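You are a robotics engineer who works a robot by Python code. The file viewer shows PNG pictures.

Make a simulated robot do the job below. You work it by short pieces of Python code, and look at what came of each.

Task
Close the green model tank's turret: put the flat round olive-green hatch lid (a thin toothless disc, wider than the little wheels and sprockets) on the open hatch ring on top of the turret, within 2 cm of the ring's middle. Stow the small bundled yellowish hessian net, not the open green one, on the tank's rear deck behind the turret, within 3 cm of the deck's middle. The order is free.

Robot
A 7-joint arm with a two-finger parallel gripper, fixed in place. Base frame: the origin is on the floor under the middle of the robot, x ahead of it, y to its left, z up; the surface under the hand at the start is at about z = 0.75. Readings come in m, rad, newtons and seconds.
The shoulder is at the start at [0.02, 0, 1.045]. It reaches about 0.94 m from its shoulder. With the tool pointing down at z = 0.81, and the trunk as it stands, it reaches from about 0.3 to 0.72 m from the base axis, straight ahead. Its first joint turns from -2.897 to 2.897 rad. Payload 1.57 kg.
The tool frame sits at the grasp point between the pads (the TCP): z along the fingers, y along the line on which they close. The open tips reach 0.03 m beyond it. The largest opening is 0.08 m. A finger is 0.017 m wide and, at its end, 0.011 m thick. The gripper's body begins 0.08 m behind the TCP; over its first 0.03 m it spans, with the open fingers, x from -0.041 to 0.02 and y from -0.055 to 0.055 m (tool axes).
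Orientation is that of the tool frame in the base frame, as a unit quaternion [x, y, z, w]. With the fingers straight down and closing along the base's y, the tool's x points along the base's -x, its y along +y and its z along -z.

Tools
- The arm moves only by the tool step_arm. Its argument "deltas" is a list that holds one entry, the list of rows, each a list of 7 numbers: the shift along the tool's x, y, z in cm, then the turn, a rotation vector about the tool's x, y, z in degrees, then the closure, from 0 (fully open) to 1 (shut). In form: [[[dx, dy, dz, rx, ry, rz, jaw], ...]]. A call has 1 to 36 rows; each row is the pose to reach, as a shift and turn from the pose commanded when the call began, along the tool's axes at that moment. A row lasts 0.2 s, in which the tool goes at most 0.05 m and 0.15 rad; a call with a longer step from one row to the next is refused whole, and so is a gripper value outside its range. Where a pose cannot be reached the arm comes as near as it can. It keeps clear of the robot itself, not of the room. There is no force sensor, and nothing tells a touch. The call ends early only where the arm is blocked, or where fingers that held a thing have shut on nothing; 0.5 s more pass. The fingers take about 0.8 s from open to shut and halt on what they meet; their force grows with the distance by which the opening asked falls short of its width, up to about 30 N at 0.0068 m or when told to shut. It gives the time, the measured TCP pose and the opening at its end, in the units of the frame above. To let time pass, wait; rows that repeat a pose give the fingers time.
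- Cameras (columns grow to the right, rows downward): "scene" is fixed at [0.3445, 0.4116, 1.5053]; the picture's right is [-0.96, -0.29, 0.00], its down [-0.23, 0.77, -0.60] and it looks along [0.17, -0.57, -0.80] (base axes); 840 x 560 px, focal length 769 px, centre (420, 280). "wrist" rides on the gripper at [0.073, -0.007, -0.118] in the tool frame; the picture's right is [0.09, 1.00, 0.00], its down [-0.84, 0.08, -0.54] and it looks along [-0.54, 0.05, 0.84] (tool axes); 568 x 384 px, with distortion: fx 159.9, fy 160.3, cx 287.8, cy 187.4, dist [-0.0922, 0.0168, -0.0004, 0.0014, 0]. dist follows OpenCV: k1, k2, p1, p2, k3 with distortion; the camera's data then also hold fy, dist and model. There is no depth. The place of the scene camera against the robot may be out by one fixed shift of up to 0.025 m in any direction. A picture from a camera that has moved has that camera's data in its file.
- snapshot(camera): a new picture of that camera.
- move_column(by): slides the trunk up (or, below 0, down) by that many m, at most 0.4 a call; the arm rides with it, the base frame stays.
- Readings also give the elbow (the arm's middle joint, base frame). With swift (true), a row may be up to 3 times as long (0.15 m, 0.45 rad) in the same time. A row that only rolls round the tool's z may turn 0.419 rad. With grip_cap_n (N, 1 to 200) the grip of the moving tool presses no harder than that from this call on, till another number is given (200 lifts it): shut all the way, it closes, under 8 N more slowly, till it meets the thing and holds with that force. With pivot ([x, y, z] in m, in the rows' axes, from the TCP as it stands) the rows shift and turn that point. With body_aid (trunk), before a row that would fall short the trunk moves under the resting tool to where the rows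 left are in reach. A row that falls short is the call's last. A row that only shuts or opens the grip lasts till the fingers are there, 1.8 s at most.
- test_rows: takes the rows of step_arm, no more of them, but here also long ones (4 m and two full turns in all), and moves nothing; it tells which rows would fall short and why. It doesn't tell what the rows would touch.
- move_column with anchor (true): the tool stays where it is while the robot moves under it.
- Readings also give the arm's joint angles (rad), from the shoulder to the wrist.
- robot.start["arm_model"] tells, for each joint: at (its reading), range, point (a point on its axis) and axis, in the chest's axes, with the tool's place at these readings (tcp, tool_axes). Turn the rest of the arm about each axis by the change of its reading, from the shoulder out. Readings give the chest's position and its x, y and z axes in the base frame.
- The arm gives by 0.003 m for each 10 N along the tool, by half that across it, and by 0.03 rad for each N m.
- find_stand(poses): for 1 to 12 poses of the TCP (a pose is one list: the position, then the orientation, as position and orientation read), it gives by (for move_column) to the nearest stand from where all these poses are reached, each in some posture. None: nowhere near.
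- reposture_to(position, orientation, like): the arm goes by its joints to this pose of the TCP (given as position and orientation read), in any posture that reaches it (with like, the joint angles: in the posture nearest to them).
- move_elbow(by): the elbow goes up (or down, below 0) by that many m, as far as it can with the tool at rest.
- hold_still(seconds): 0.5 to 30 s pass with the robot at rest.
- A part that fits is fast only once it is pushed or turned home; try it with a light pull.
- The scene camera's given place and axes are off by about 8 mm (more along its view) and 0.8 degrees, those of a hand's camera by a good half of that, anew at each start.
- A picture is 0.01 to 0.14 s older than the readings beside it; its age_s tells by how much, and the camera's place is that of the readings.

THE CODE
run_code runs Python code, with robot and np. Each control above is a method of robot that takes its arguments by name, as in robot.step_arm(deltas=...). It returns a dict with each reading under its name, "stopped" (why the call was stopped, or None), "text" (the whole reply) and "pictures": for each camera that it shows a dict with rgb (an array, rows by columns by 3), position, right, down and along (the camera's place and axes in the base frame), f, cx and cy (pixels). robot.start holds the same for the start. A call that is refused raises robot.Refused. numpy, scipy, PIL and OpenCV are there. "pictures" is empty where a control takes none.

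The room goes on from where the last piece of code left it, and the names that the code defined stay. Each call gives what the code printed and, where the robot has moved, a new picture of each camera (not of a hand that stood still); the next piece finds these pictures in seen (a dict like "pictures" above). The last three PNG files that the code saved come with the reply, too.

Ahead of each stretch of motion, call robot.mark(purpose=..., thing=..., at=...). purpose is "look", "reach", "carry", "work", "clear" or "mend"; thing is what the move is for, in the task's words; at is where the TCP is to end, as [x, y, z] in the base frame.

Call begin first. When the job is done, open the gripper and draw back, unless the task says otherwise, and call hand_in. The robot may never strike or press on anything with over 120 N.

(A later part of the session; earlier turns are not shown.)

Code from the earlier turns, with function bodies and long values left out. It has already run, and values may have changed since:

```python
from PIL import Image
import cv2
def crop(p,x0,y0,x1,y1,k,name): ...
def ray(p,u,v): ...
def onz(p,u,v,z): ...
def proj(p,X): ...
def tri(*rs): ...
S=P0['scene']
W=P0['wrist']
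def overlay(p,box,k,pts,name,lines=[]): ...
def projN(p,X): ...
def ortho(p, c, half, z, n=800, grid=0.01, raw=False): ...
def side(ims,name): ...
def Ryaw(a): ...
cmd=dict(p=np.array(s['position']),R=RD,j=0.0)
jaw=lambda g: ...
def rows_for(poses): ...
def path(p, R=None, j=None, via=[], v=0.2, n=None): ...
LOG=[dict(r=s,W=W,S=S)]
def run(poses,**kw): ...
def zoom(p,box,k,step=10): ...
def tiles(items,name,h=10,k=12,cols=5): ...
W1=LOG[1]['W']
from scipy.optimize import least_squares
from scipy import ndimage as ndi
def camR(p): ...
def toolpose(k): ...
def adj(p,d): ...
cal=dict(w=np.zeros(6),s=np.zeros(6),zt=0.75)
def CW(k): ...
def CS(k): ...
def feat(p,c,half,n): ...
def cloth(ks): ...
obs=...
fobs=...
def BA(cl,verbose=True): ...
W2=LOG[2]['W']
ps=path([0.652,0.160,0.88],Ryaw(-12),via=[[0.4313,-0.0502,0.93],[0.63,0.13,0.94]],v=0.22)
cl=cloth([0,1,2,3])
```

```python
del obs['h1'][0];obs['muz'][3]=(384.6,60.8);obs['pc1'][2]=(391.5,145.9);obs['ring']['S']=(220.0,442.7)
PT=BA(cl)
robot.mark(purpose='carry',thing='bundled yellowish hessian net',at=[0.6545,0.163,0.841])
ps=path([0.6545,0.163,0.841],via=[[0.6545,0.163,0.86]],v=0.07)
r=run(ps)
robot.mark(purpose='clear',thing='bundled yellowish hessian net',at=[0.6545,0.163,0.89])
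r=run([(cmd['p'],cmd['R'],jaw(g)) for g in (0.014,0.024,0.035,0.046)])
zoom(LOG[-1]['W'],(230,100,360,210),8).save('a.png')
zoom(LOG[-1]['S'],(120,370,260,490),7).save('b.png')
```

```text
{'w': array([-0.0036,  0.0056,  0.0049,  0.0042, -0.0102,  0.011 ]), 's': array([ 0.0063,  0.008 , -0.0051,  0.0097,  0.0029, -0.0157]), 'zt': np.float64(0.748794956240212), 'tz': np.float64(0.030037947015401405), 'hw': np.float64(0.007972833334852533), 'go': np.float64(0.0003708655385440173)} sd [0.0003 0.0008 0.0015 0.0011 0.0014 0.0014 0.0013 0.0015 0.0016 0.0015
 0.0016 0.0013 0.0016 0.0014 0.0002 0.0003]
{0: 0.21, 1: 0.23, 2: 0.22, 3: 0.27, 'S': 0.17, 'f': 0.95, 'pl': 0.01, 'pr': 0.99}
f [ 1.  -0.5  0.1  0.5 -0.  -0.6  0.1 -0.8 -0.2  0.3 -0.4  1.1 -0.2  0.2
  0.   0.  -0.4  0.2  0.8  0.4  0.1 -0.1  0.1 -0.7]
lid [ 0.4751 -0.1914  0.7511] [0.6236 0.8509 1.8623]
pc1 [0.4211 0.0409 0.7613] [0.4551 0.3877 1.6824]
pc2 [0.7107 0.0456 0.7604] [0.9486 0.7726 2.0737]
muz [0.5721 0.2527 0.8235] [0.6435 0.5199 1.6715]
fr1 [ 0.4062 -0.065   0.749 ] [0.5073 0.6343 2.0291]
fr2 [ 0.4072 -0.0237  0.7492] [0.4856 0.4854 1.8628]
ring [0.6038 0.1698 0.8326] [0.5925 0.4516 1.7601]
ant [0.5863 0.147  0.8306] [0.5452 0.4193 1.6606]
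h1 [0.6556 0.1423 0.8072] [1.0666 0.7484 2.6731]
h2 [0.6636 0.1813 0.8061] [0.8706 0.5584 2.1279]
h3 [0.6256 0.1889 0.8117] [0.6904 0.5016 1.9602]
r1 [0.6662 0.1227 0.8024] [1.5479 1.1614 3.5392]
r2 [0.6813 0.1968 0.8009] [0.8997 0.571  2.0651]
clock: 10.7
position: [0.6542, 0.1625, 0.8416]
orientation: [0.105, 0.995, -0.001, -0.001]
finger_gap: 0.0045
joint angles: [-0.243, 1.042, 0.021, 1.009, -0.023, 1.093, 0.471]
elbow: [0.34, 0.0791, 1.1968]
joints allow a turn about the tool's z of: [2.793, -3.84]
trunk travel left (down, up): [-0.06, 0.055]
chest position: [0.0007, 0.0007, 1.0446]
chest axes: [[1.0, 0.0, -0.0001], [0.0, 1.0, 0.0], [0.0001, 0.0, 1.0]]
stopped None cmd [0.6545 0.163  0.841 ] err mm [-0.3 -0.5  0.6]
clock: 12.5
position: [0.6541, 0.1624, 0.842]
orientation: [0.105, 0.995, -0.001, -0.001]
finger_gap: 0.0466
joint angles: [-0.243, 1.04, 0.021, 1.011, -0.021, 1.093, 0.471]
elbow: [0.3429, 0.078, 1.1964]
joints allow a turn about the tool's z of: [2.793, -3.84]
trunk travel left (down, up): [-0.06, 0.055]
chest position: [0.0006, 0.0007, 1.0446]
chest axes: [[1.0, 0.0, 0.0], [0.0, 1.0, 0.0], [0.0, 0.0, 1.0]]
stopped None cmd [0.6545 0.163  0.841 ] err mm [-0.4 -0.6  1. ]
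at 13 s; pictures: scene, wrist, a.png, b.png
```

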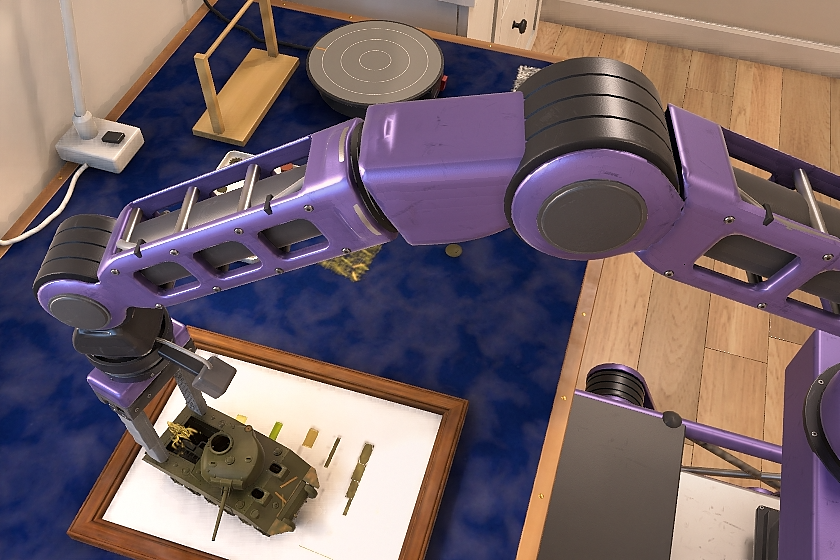

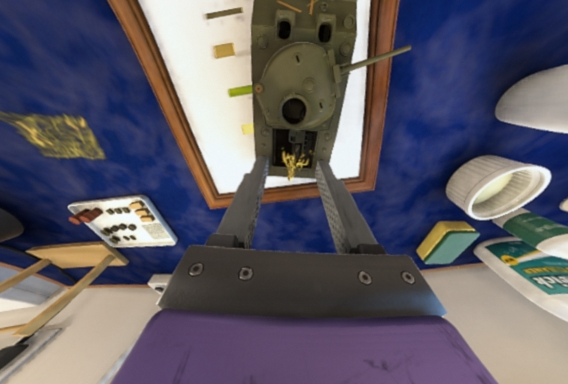

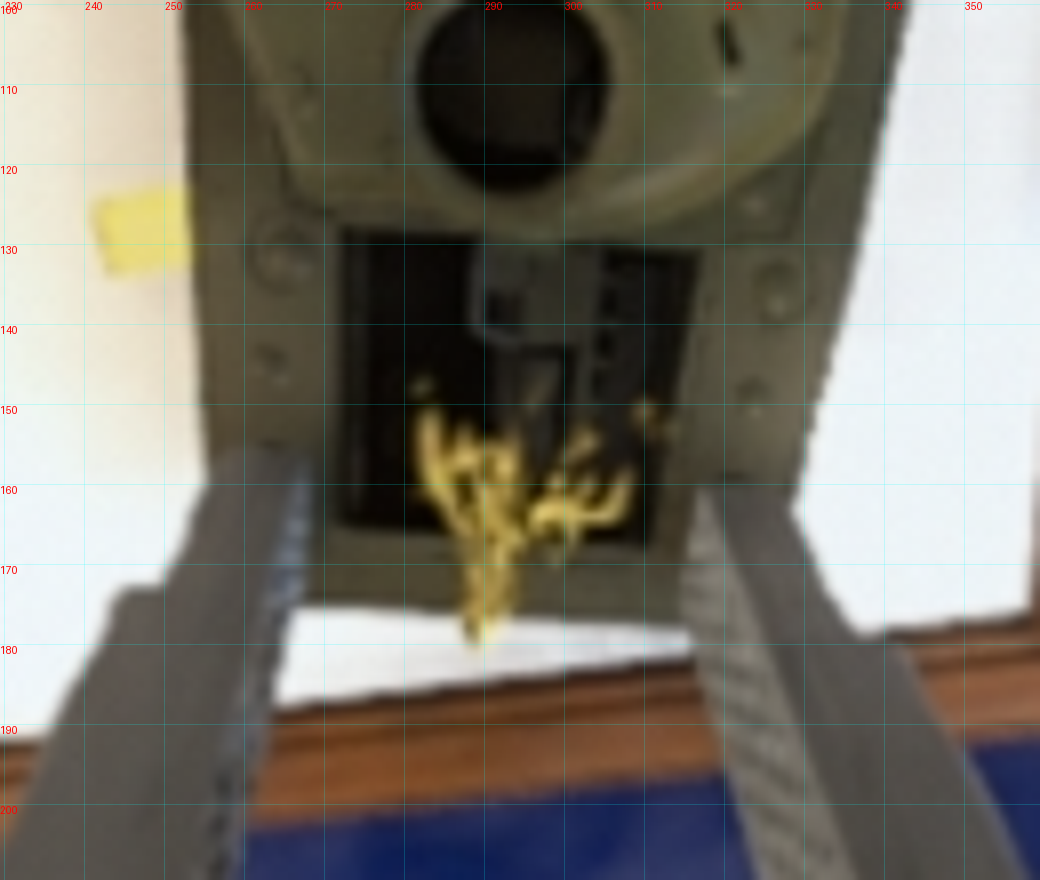

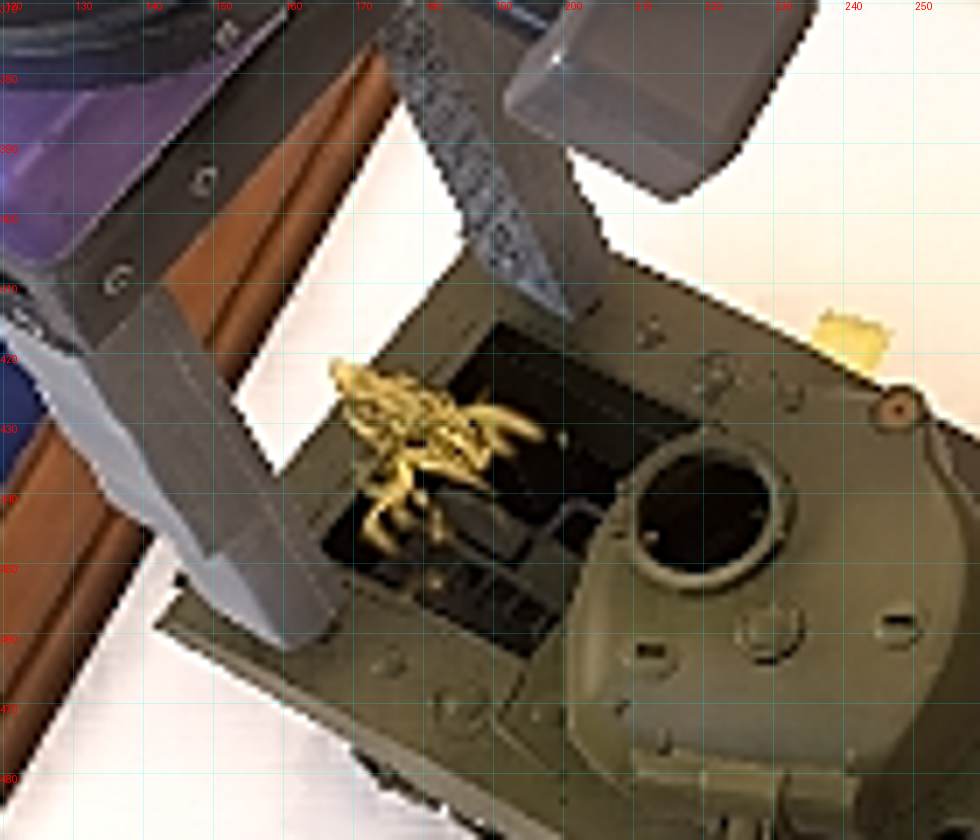

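```python
robot.mark(purpose='reach',thing='olive-green hatch lid',at=[0.4751,-0.1914,0.779])
j0=cmd['j']
ps=path([0.4755,-0.1914,0.802],Ryaw(-12),jaw(0.036),via=[[0.6545,0.163,0.93],[0.6545,0.163,0.95],[0.4755,-0.1914,0.93],[0.4755,-0.1914,0.89]],v=0.235)
print(np.array([[*p[0],p[2]] for p in ps]))
r=run(ps)
zoom(LOG[-1]['W'],(250,120,340,195),12).save('a.png')
zoom(LOG[-1]['S'],(130,380,270,490),7).save('b.png')
zoom(LOG[-1]['S'],(420,200,490,275),12).save('c.png')
```

```text
[[ 0.6545  0.163   0.8461  0.4262]
 [ 0.6543  0.1626  0.8606  0.4298]
 [ 0.6524  0.1588  0.8827  0.4353]
 [ 0.6439  0.1421  0.9049  0.4425]
 [ 0.6293  0.1131  0.9178  0.4511]
 [ 0.6117  0.0782  0.9239  0.4607]
 [ 0.5925  0.0402  0.9258  0.4711]
 [ 0.5724  0.0005  0.9244  0.482 ]
 [ 0.5521 -0.0396  0.9203  0.493 ]
 [ 0.5323 -0.0789  0.9134  0.5039]
 [ 0.5136 -0.1159  0.9033  0.5143]
 [ 0.497  -0.1488  0.889   0.5239]
 [ 0.4841 -0.1743  0.8689  0.5325]
 [ 0.4774 -0.1877  0.8439  0.5397]
 [ 0.4757 -0.1911  0.8216  0.5452]
 [ 0.4755 -0.1914  0.8071  0.5488]
 [ 0.4755 -0.1914  0.802   0.55  ]]
clock: 16.3
position: [0.4754, -0.1927, 0.8019]
orientation: [0.104, 0.995, 0.0, -0.001]
finger_gap: 0.0374
joint angles: [0.38, 0.717, -0.024, 1.81, 0.024, 0.616, -0.211]
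elbow: [0.2652, -0.0987, 1.293]
joints allow a turn about the tool's z of: [4.014, -3.665]
trunk travel left (down, up): [-0.06, 0.055]
chest position: [0.0006, 0.0007, 1.0447]
chest axes: [[1.0, 0.0, 0.0], [0.0, 1.0, 0.0], [0.0, 0.0, 1.0]]
stopped None cmd [ 0.4755 -0.1914  0.802 ] err mm [-0.1 -1.3 -0.1]
at 16 s; pictures: scene, wrist, a.png, b.png, c.png
```

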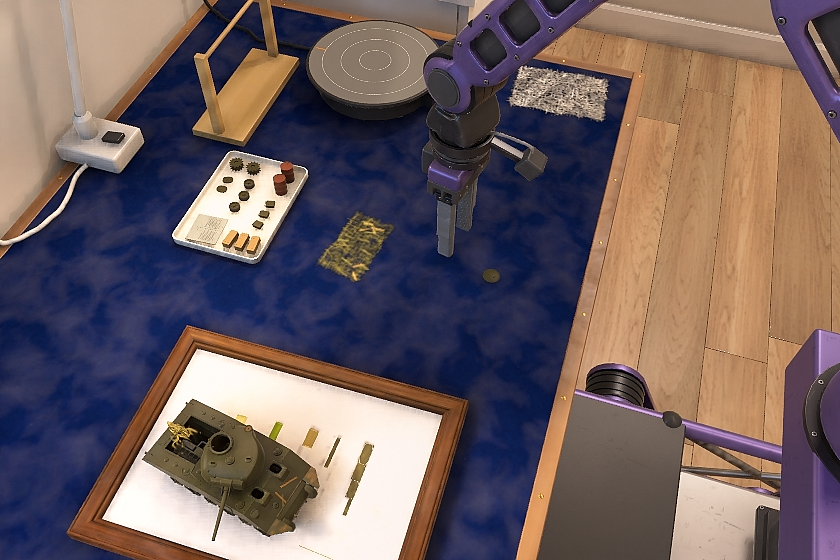

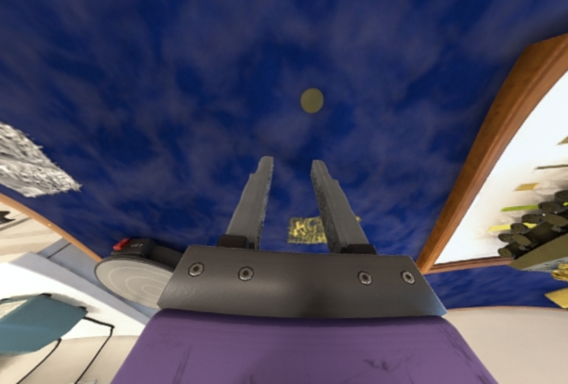

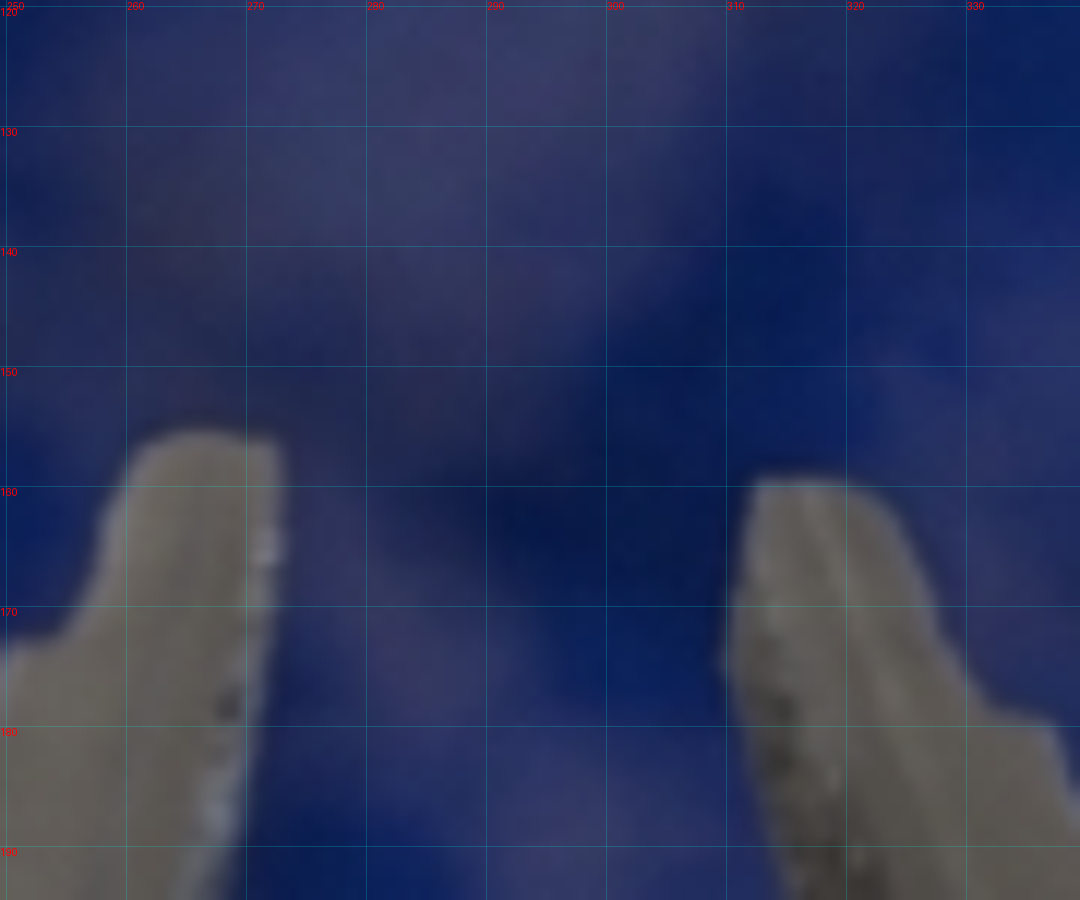

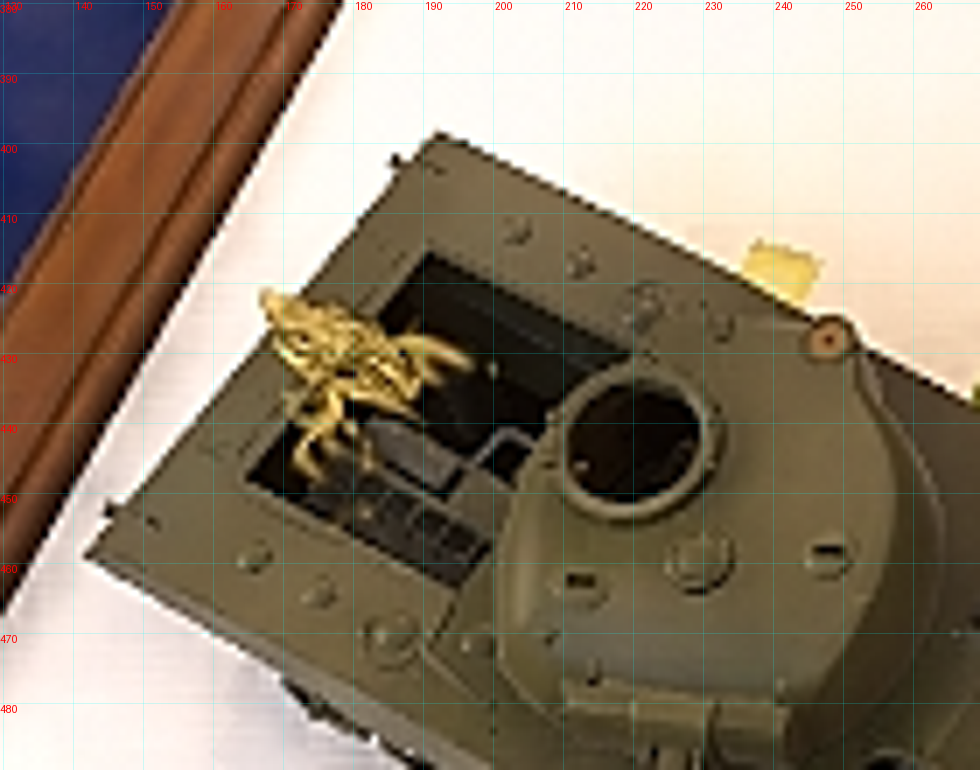

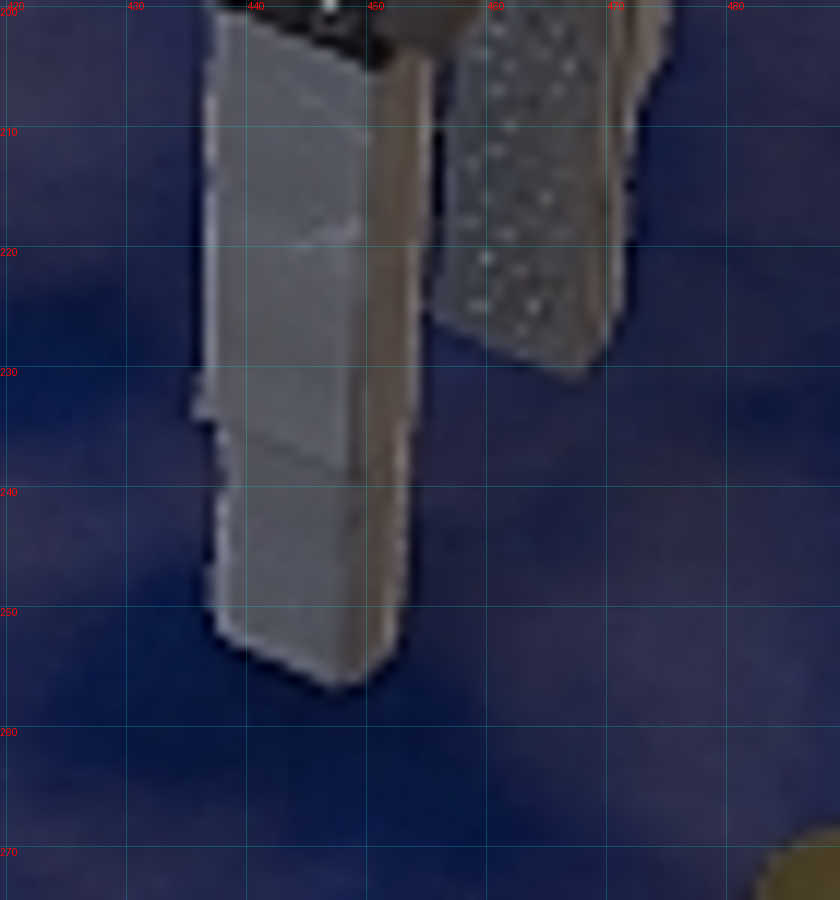

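```python
k=len(LOG)-1;print(k)
def disc(p,c,z,half=0.018,show=False):
    n=361;a=ortho(p,c,half,z,n,raw=True).astype(float)
    f=(a[...,0]+a[...,1])/2-a[...,2];f=cv2.GaussianBlur(f,(0,0),3)
    th=np.linspace(0,2*np.pi,72,endpoint=False);rr=np.arange(40,175);pts=[]
    for t in th:
        v=ndi.map_coordinates(f,[180+rr*np.cos(t),180+rr*np.sin(t)],order=1);lv=(np.median(v[:30])+np.median(v[-25:]))/2
        i=np.argmax(v<lv);pts.append((c[0]-rr[i]*np.cos(t)*half/180,c[1]-rr[i]*np.sin(t)*half/180))
    pts=np.array(pts);o=least_squares(lambda x:(np.linalg.norm(pts-x[:2],axis=1)-x[2])*1e3,[c[0],c[1],.01],loss='soft_l1',f_scale=.3)
    return o.x,np.std(o.fun)
c=onz(CS(k),491,276,0.751);print(c,onz(CW(k),312,100,.751))
for nm,p in(('S',CS(k)),('W',CW(k)),('S later',adj(seen['scene'],cal['s'])),('W later',adj(seen['wrist'],cal['w']))):print(nm,disc(p,c,.751))
a=disc(CS(k),c,.751)[0];b=disc(CW(k),c,.751)[0]
obs['lid2']={'S':projN(CS(k),[*a[:2],.751]),k:projN(CW(k),[*b[:2],.751])}
fobs+=[(k,'W',-1,1,(273.0,156.2)),(k,'W',1,1,(312.2,159.3)),(k,'W',1,-1,(309.6,174.3)),(k,'S',-1,1,(467.7,231.3)),(k,'S',-1,-1,(455.4,226.3)),(5,'S',-1,1,(201.3,415.7))]
cl=cloth([0,1,2,3,5,k]);PT=BA(cl)
d=np.abs(LOG[k]['S']['rgb'].astype(int)-LOG[2]['S']['rgb']).max(-1);Image.fromarray(np.clip(d*4,0,255).astype(np.uint8)).save('a.png')
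side([zoom(LOG[k]['S'],(476,261,506,291),20),zoom(LOG[k]['W'],(292,80,332,120),15)],'b.png')
side([ortho(p,(0.6038,0.1698),0.018,0.8326,450,0.005) for p in (CS(0),CW(3),CW(5))],'c.png')
```

```text
6
[ 0.4191 -0.1659  0.751 ] [ 0.4214 -0.1667  0.751 ]
S (array([ 0.4193, -0.1668,  0.0108]), np.float64(0.12704134262313968))
W (array([ 0.4217, -0.1671,  0.0108]), np.float64(0.056350411517311114))
S later (array([ 0.4193, -0.1668,  0.0108]), np.float64(0.13637207587817296))
W later (array([ 0.4217, -0.1671,  0.0108]), np.float64(0.05928941564830003))
{'w': array([-0.0038,  0.0052,  0.0055,  0.0042, -0.0087,  0.0087]), 's': array([ 0.0076,  0.0079, -0.0031,  0.0097,  0.0014, -0.0176]), 'zt': np.float64(0.7490651742542997), 'tz': np.float64(0.030017160958672632), 'hw': np.float64(0.007987306302143404), 'go': np.float64(0.00024921285244604546)} sd [0.0002 0.0008 0.0014 0.001  0.001  0.001  0.0011 0.0013 0.0014 0.0012
 0.0012 0.001  0.0016 0.0014 0.0002 0.0002]
{0: 0.22, 1: 0.23, 2: 0.19, 3: 0.3, 5: 0.22, 6: 0.18, 'S': 0.2, 'f': 0.97, 'pl': 0.02, 'pr': 1.13}
f [ 1.1 -0.3  0.1  0.8  0.1 -0.2  0.2 -0.3 -0.1  0.5 -0.3  1.4 -0.1  0.6
  0.1  0.5 -0.5  0.   0.6  0.2  0.2  0.2  0.  -0.4 -0.2 -0.4 -0.3 -0.4
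 -0.2 -0.8 -0.6 -0.1  0.5  0.1  0.9  0.1]
lid [ 0.4754 -0.1913  0.7513] [0.5544 0.7966 1.7934]
pc1 [0.4209 0.0403 0.7614] [0.3921 0.3519 1.6133]
pc2 [0.7098 0.0458 0.7606] [0.8705 0.7006 2.0136]
muz [0.5711 0.252  0.8234] [0.5325 0.4151 1.5901]
fr1 [ 0.4063 -0.0653  0.7493] [0.4619 0.6087 1.9746]
fr2 [ 0.4072 -0.0241  0.7495] [0.437  0.4561 1.8022]
ring [0.603  0.1694 0.8326] [0.5028 0.3768 1.6895]
ant [0.5856 0.1467 0.8306] [0.4576 0.3508 1.5886]
h1 [0.6548 0.142  0.8071] [1.0158 0.7166 2.61  ]
h2 [0.6627 0.181  0.8059] [0.7969 0.4801 2.0588]
h3 [0.6248 0.1885 0.8116] [0.6095 0.4222 1.8874]
r1 [0.6654 0.1225 0.8023] [1.5159 1.15   3.4909]
r2 [0.6803 0.1964 0.8008] [0.8179 0.4724 1.9948]
lid2 [ 0.4205 -0.1673  0.7507] [0.4656 0.4194 1.7094]
at 16 s; pictures: a.png, b.png, c.png
```

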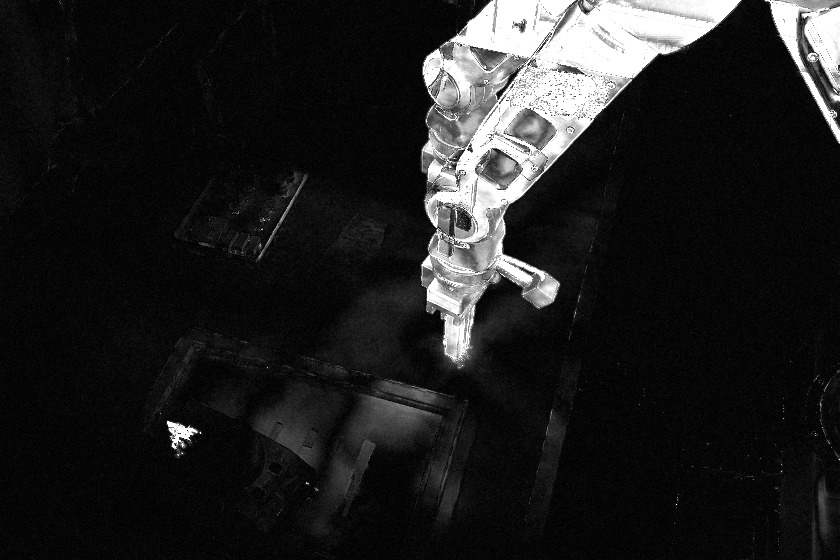

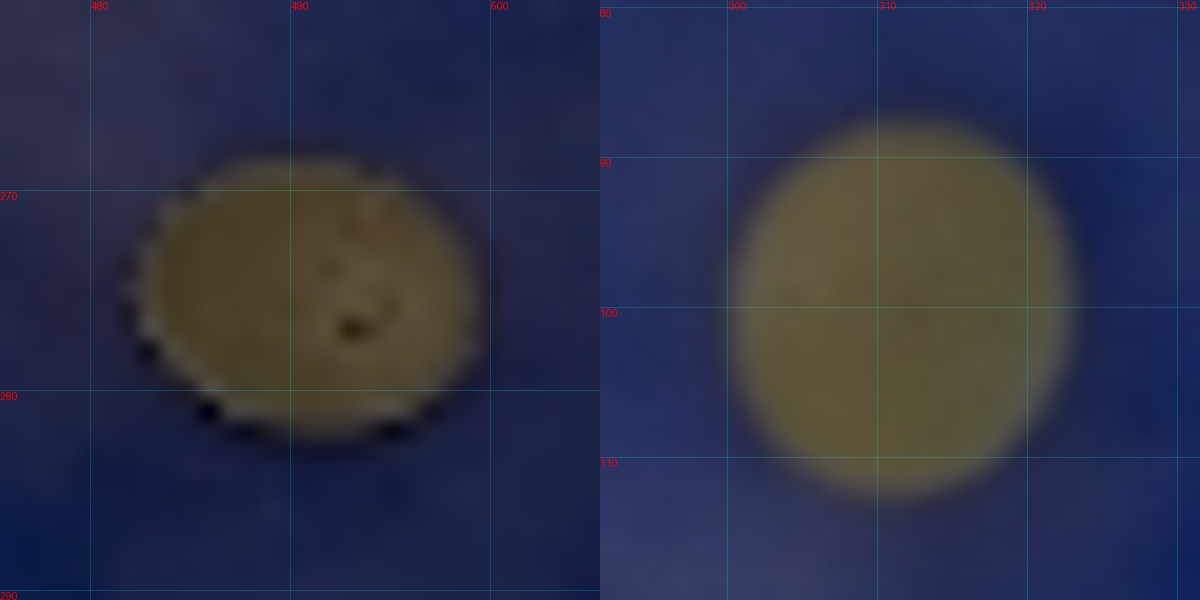

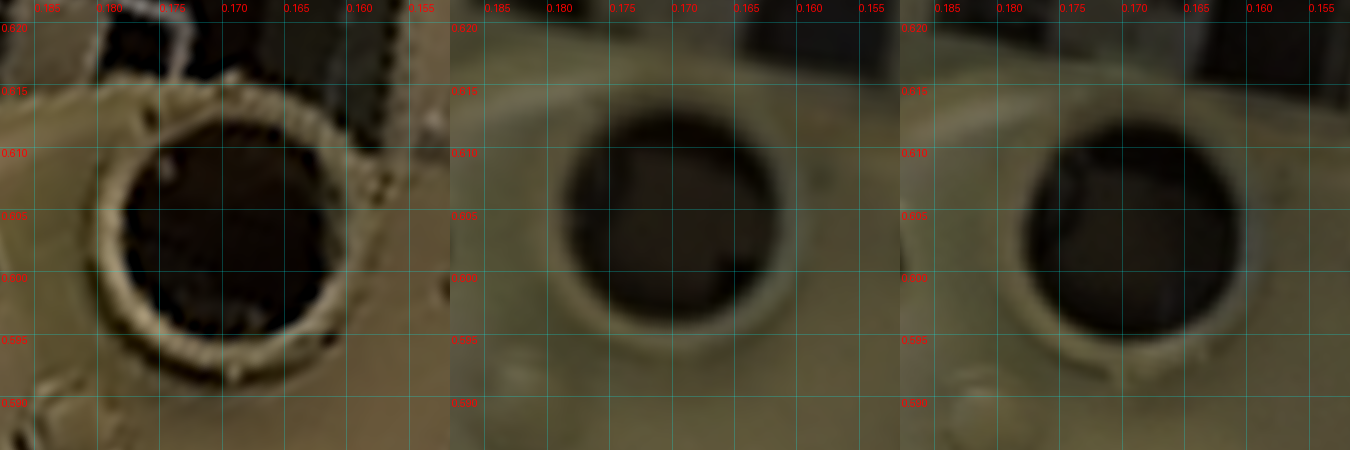

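```python
robot.mark(purpose='reach',thing='olive-green hatch lid',at=[0.4208,-0.1672,0.779])
ps=path([0.4208,-0.1672,0.779],via=[[0.4208,-0.1672,0.806],[0.4208,-0.1672,0.806]],v=0.09)
r=run(ps)
k=len(LOG)-1
zoom(LOG[-1]['W'],(255,135,330,195),14).save('a.png')
zoom(LOG[-1]['S'],(460,235,525,305),12).save('c.png')
T,R=toolpose(k);a=disc(CW(k),(0.4208,-0.1672),0.7508,half=0.016);print(a,R.T@(np.array([*a[0][:2],.7508])-T))
```

```text
clock: 18.0
position: [0.419, -0.1666, 0.7801]
orientation: [0.104, 0.995, 0.0, -0.001]
finger_gap: 0.0374
joint angles: [0.377, 0.668, -0.021, 2.028, 0.028, 0.449, -0.211]
elbow: [0.2535, -0.091, 1.3039]
joints allow a turn about the tool's z of: [4.189, -3.84]
trunk travel left (down, up): [-0.06, 0.055]
chest position: [0.0004, 0.0008, 1.0447]
chest axes: [[1.0, 0.0, 0.0003], [0.0, 1.0, -0.0001], [-0.0003, 0.0001, 1.0]]
stopped None cmd [ 0.4208 -0.1672  0.779 ] err mm [-1.8  0.6  1.1]
(array([ 0.4231, -0.1694,  0.0064]), np.float64(2.141199825084284)) [-0.0047 -0.0019  0.0293]
at 18 s; pictures: scene, wrist, a.png, c.png
```

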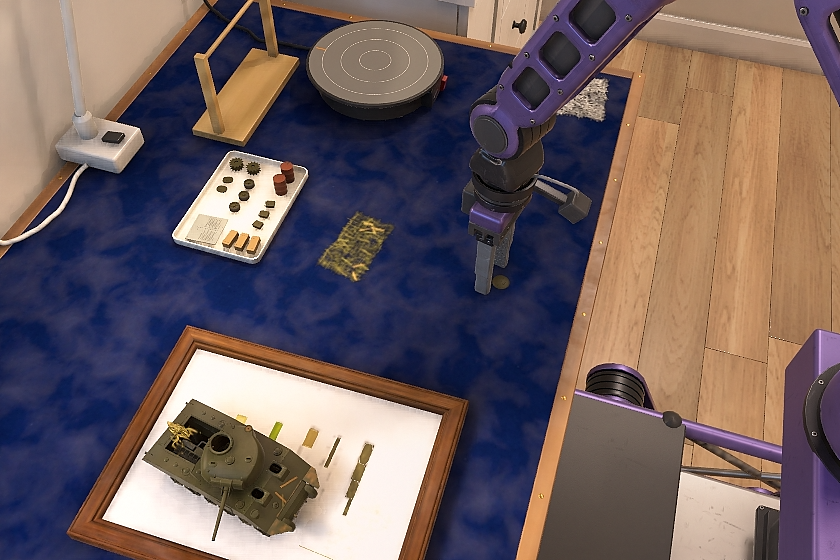

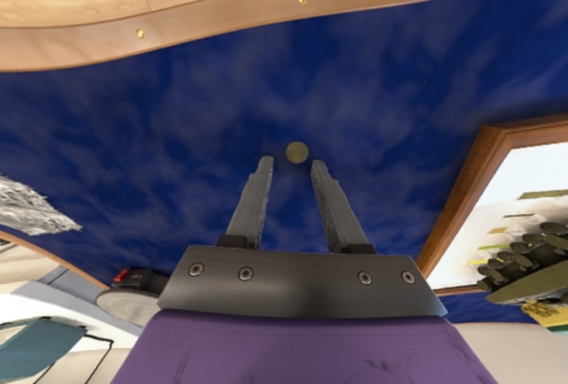

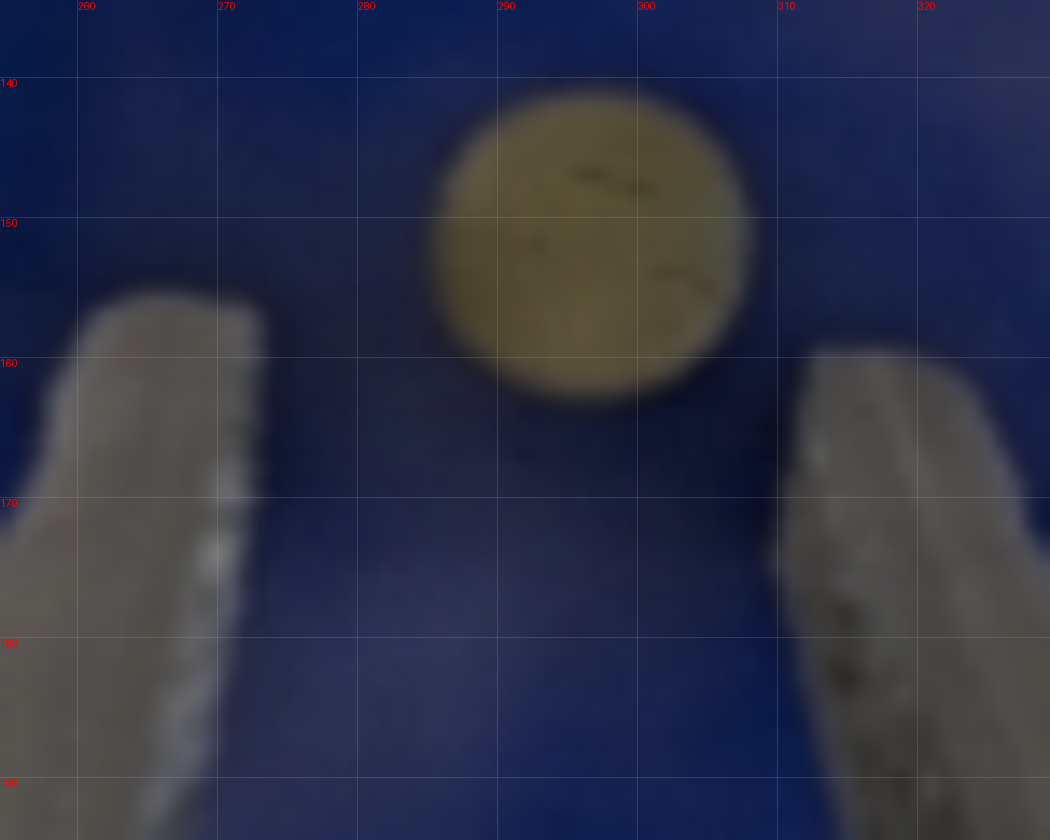

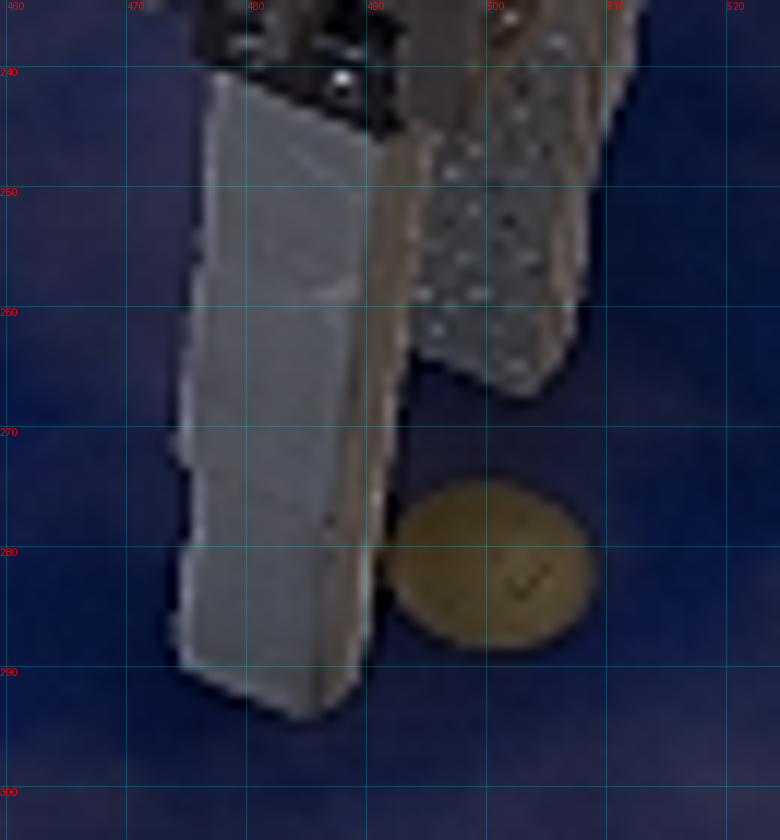

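```python
c=onz(CW(k),296.7,152,.751)
print(disc(CW(k),c,.751,.016),disc(CS(k),c,.751,.016))
r=robot.hold_still(seconds=0.5);print(r['text'])
LOG.append(dict(r=r,W=robot.snapshot(camera='wrist')['pictures']['wrist'],S=robot.snapshot(camera='scene')['pictures']['scene']))
k=len(LOG)-1
a=disc(CW(k),c,.751,.016);print(a,disc(CS(k),c,.751,.016))
T,R=toolpose(k);print(R.T@(np.array([*a[0][:2],.751])-T))
zoom(LOG[-1]['W'],(255,125,330,185),14).save('a.png')
```

```text
(array([ 0.407 , -0.1611,  0.0107]), np.float64(0.14499574849141172)) (array([ 0.4059, -0.1612,  0.0105]), np.float64(0.3189366880593352))
clock: 18.5
position: [0.419, -0.1666, 0.7801]
orientation: [0.104, 0.995, 0.0, -0.002]
finger_gap: 0.0374
joint angles: [0.377, 0.668, -0.021, 2.028, 0.028, 0.45, -0.211]
elbow: [0.2539, -0.0941, 1.3075]
trunk travel left (down, up): [-0.06, 0.055]
chest position: [0.0004, 0.0008, 1.0447]
chest axes: [[1.0, 0.0, 0.0002], [0.0, 1.0, -0.0001], [-0.0002, 0.0001, 1.0]]
(array([ 0.4069, -0.1609,  0.0107]), np.float64(0.12266559513203035)) (array([ 0.4059, -0.1611,  0.0105]), np.float64(0.30541441778425593))
[0.0129 0.0031 0.0292]
at 18 s; pictures: scene, wrist, a.png
```

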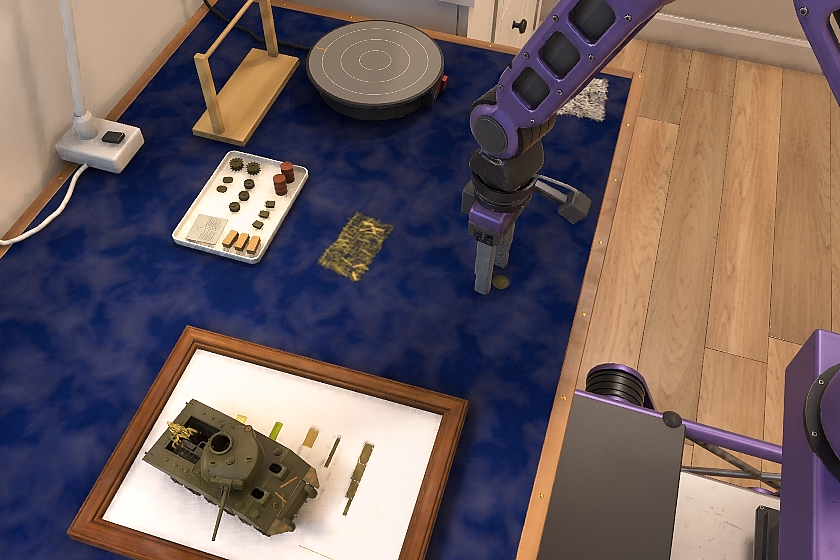

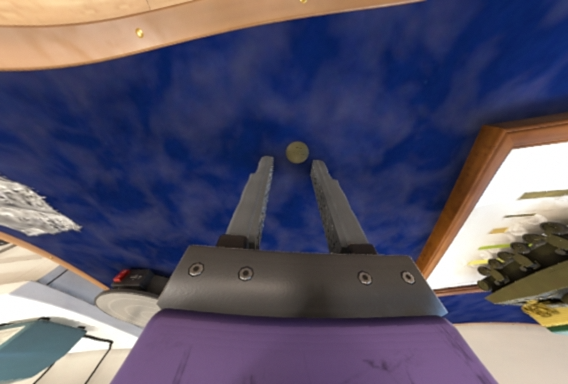

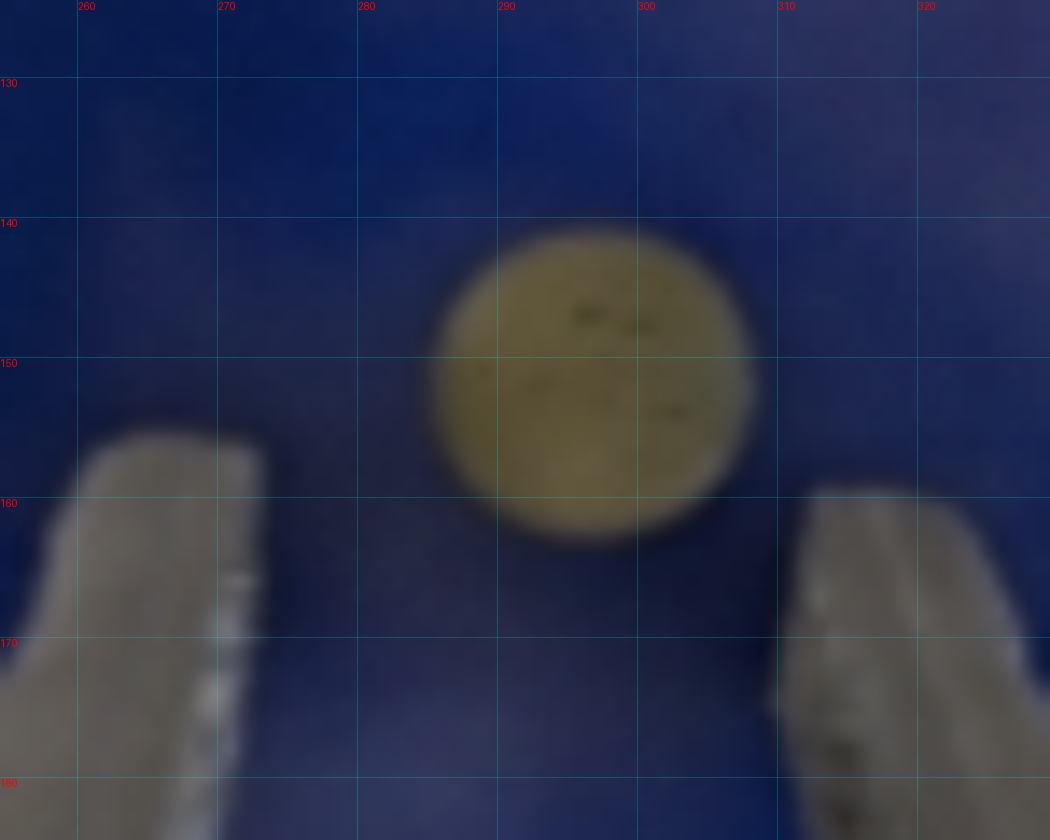

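```python
a=disc(CS(k),c,.751,.016)[0];b=disc(CW(k),c,.751,.016)[0]
del obs['lid2']
obs['lid3']={'S':projN(CS(k),[*a[:2],.751]),k:projN(CW(k),[*b[:2],.751])}
fobs+=[(7,'S',-1,1,(503.4,267.7))]
cl=cloth([0,1,2,3,5,6,k]);PT=BA(cl)
L=PT['lid3']
robot.mark(purpose='reach',thing='olive-green hatch lid',at=[L[0],L[1],0.779])
tgt=[L[0]+0.0007,L[1],0.7787]
r=run(path(tgt,via=[cmd['p']+[0,0,0.003],[tgt[0],tgt[1],0.783]],n=4))
k=len(LOG)-1
a=disc(CW(k),L,.751,.015);print(a)
T,R=toolpose(k);print(R.T@(np.array([*a[0][:2],.751])-T))
zoom(LOG[-1]['W'],(255,135,330,195),14).save('a.png')
zoom(LOG[-1]['S'],(470,240,535,310),12).save('c.png')
```

```text
{'w': array([-0.0038,  0.0051,  0.0055,  0.0042, -0.0089,  0.0087]), 's': array([ 0.0075,  0.0081, -0.0029,  0.0099,  0.0016, -0.0174]), 'zt': np.float64(0.7492154487382061), 'tz': np.float64(0.03002547994171613), 'hw': np.float64(0.007949422063921824), 'go': np.float64(0.0002688438795924986)} sd [0.0002 0.0008 0.0013 0.0009 0.0009 0.0009 0.001  0.0013 0.0014 0.0011
 0.0012 0.0009 0.0015 0.0014 0.0002 0.0002]
{0: 0.22, 1: 0.25, 2: 0.23, 3: 0.3, 5: 0.21, 6: 0.17, 8: 0.23, 'S': 0.18, 'f': 0.99, 'pl': 0.03, 'pr': 1.05}
f [ 1.  -0.2  0.1  0.8  0.1 -0.1  0.2 -0.3 -0.2  0.6 -0.3  1.4 -0.1  0.7
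  0.1  0.5 -0.6 -0.   0.7  0.2  0.1  0.2  0.1 -0.4 -0.2 -0.3 -0.3 -0.3
 -0.2 -0.8 -0.6 -0.1  0.5  0.1  0.8  0.1  0.6  0.7]
lid [ 0.4753 -0.1912  0.7514] [0.54   0.7852 1.7811]
pc1 [0.4209 0.0403 0.7615] [0.3864 0.3448 1.6022]
pc2 [0.7097 0.0458 0.7608] [0.8579 0.6974 2.0018]
muz [0.5711 0.2519 0.8235] [0.5127 0.4121 1.5773]
fr1 [ 0.4063 -0.0653  0.7494] [0.4529 0.6009 1.9631]
fr2 [ 0.4072 -0.0241  0.7496] [0.4296 0.4476 1.7905]
ring [0.6029 0.1694 0.8327] [0.4884 0.3774 1.6809]
ant [0.5856 0.1466 0.8307] [0.4434 0.3513 1.5772]
h1 [0.6546 0.142  0.8074] [1.0065 0.7171 2.6031]
h2 [0.6626 0.181  0.8062] [0.7839 0.4802 2.0512]
h3 [0.6247 0.1885 0.8118] [0.5951 0.4222 1.8789]
r1 [0.6652 0.1226 0.8027] [1.5085 1.1498 3.4837]
r2 [0.6802 0.1964 0.801 ] [0.8036 0.4721 1.9873]
lid3 [ 0.406  -0.1608  0.7516] [0.4505 0.4158 1.7081]
clock: 19.6
position: [0.4076, -0.1598, 0.7812]
orientation: [0.104, 0.995, 0.0, 0.0]
finger_gap: 0.0372
joint angles: [0.375, 0.648, -0.021, 2.08, 0.028, 0.417, -0.211]
elbow: [0.2478, -0.0913, 1.3114]
joints allow a turn about the tool's z of: [4.189, -3.84]
trunk travel left (down, up): [-0.06, 0.055]
chest position: [0.0005, 0.0007, 1.0447]
chest axes: [[1.0, 0.0, 0.0002], [0.0, 1.0, 0.0], [-0.0002, 0.0, 1.0]]
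stopped None cmd [ 0.4067 -0.1608  0.7787] err mm [0.8882 1.0102 2.5   ]
(array([ 0.407 , -0.161 ,  0.0107]), np.float64(0.118305055861677))
[ 0.0003 -0.0013  0.0302]
at 20 s; pictures: scene, wrist, a.png, c.png
```

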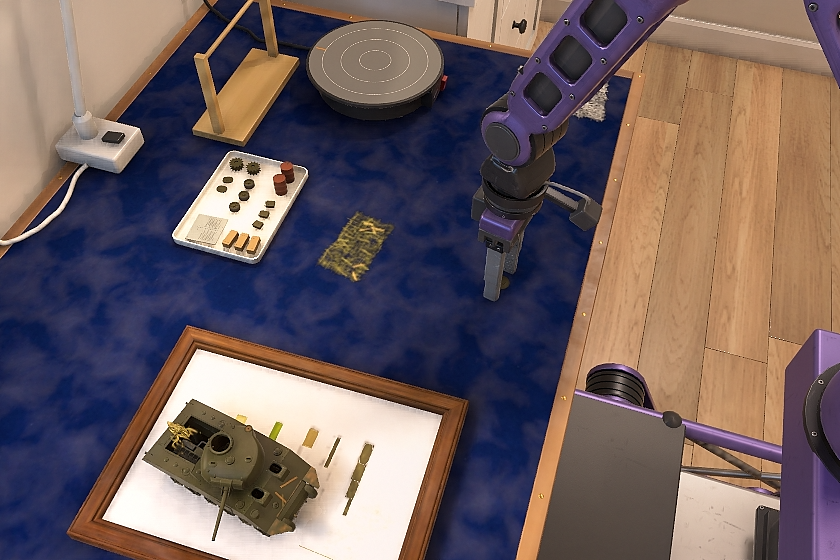

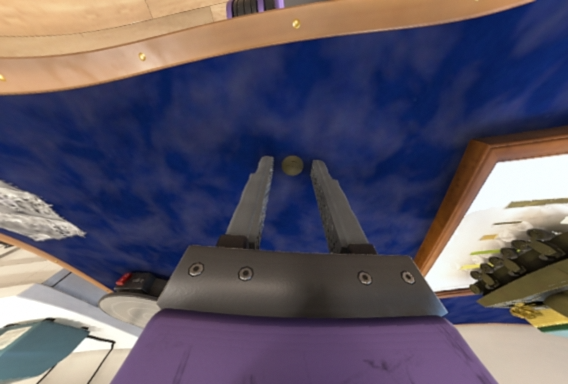

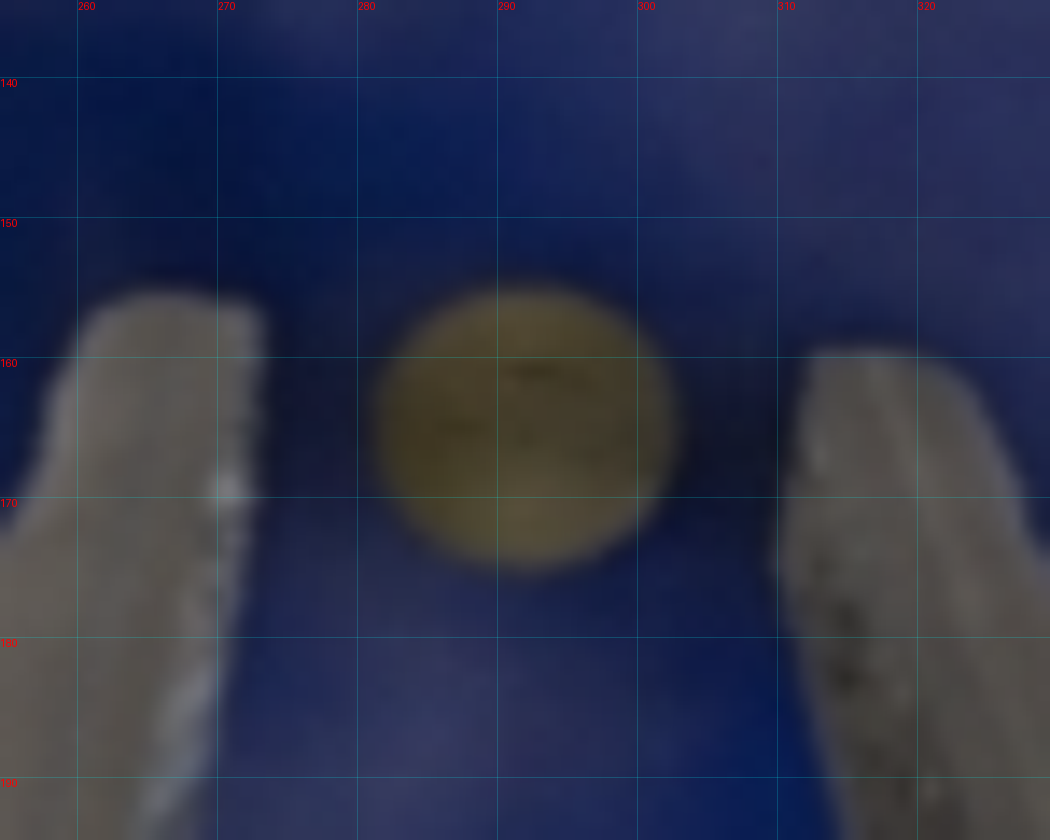

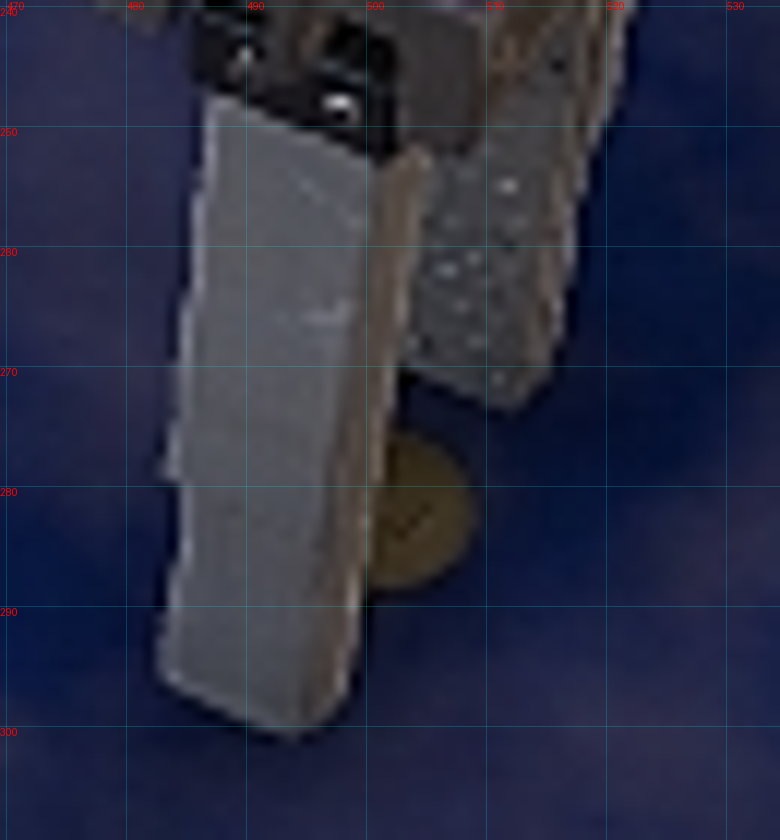

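```python
def campose(k):
    cl=cloth([k]);X=np.array([onz(CS(0),*o['S'],cal['zt']) for o in cl.values()]);U=np.array([o[k] for o in cl.values()])
    c0=CW(k);o=least_squares(lambda d:(projN(adj(c0,d),X)-U).ravel(),np.zeros(6),x_scale=1e-3,loss='soft_l1',f_scale=.3)
    c1=adj(c0,o.x);T,R=toolpose(k);tip=T+R@[0,0,.03];loc=camR(c0).T@(tip-c0['position']);tip1=c1['position']+camR(c1)@loc
    print(k,len(X),'rms',round(np.std(o.fun),2),'tip read',tip,'tip seen',tip1,'rot',o.x[3:])
for i in(1,2,6,7,8,9):campose(i)
for i,uv in((7,(503.4,267.7)),(9,(512.5,273.8))):
    T,R=toolpose(i);print(projN(CS(i),T+R@[.008,-.0189,.03])-uv)
print(robot.snapshot(camera='wrist')['text'])
```

```text
1 55 rms 0.12 tip read [ 0.4285 -0.0464  0.8058] tip seen [ 0.4291 -0.0469  0.806 ] rot [-0.0015 -0.0003  0.0005]
2 42 rms 0.14 tip read [ 0.4304 -0.0502  0.7527] tip seen [ 0.4306 -0.0502  0.753 ] rot [-0.0012  0.0001 -0.0003]
code4:13: RuntimeWarning: overflow encountered in cast
  uv=projN(p,X).astype(np.float32)
6 40 rms 0.11 tip read [ 0.4753 -0.1927  0.7719] tip seen [ 0.4745 -0.1924  0.7714] rot [-0.0003  0.0001 -0.0002]
7 32 rms 0.15 tip read [ 0.4189 -0.1666  0.7501] tip seen [ 0.4182 -0.1664  0.7501] rot [-0.0002 -0.0003 -0.0008]
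8 32 rms 0.16 tip read [ 0.4189 -0.1666  0.7501] tip seen [ 0.4185 -0.1666  0.7496] rot [-0.0005  0.0007 -0.0007]
9 27 rms 0.12 tip read [ 0.4076 -0.1598  0.7512] tip seen [ 0.4068 -0.1595  0.7511] rot [ 0.0004 -0.0008 -0.0017]
[0.5663 0.7373]
[-0.8913  0.4571]
taken
at 20 s; pictures: none, as the robot has not moved
```

```python
robot.mark(purpose='reach',thing='olive-green hatch lid',at=[0.4067,-0.1608,0.7793])
r=run(path(cmd['p']+[0,-0.0003,-0.0017],n=2))
if r['position'][2]<0.7801:
    r=run([(cmd['p'],cmd['R'],1.0)],grip_cap_n=7)
k=len(LOG)-1;campose(k)
zoom(LOG[-1]['W'],(255,135,330,195),14).save('a.png')
zoom(LOG[-1]['S'],(470,240,535,310),12).save('c.png')
```

```text
clock: 20.1
position: [0.4076, -0.1598, 0.7812]
orientation: [0.104, 0.995, 0.0, 0.0]
finger_gap: 0.0373
joint angles: [0.375, 0.648, -0.021, 2.08, 0.028, 0.415, -0.211]
elbow: [0.2478, -0.0913, 1.3114]
joints allow a turn about the tool's z of: [4.189, -3.84]
trunk travel left (down, up): [-0.06, 0.055]
chest position: [0.0003, 0.0008, 1.0447]
chest axes: [[1.0, 0.0, 0.0003], [0.0, 1.0, -0.0001], [-0.0003, 0.0001, 1.0]]
stopped None cmd [ 0.4067 -0.1611  0.777 ] err mm [0.8882 1.3102 4.2   ]
10 27 rms 0.11 tip read [ 0.4076 -0.1598  0.7512] tip seen [ 0.4067 -0.1593  0.7511] rot [-0.     -0.0012 -0.0015]
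at 20 s; pictures: scene, wrist, a.png, c.png
```

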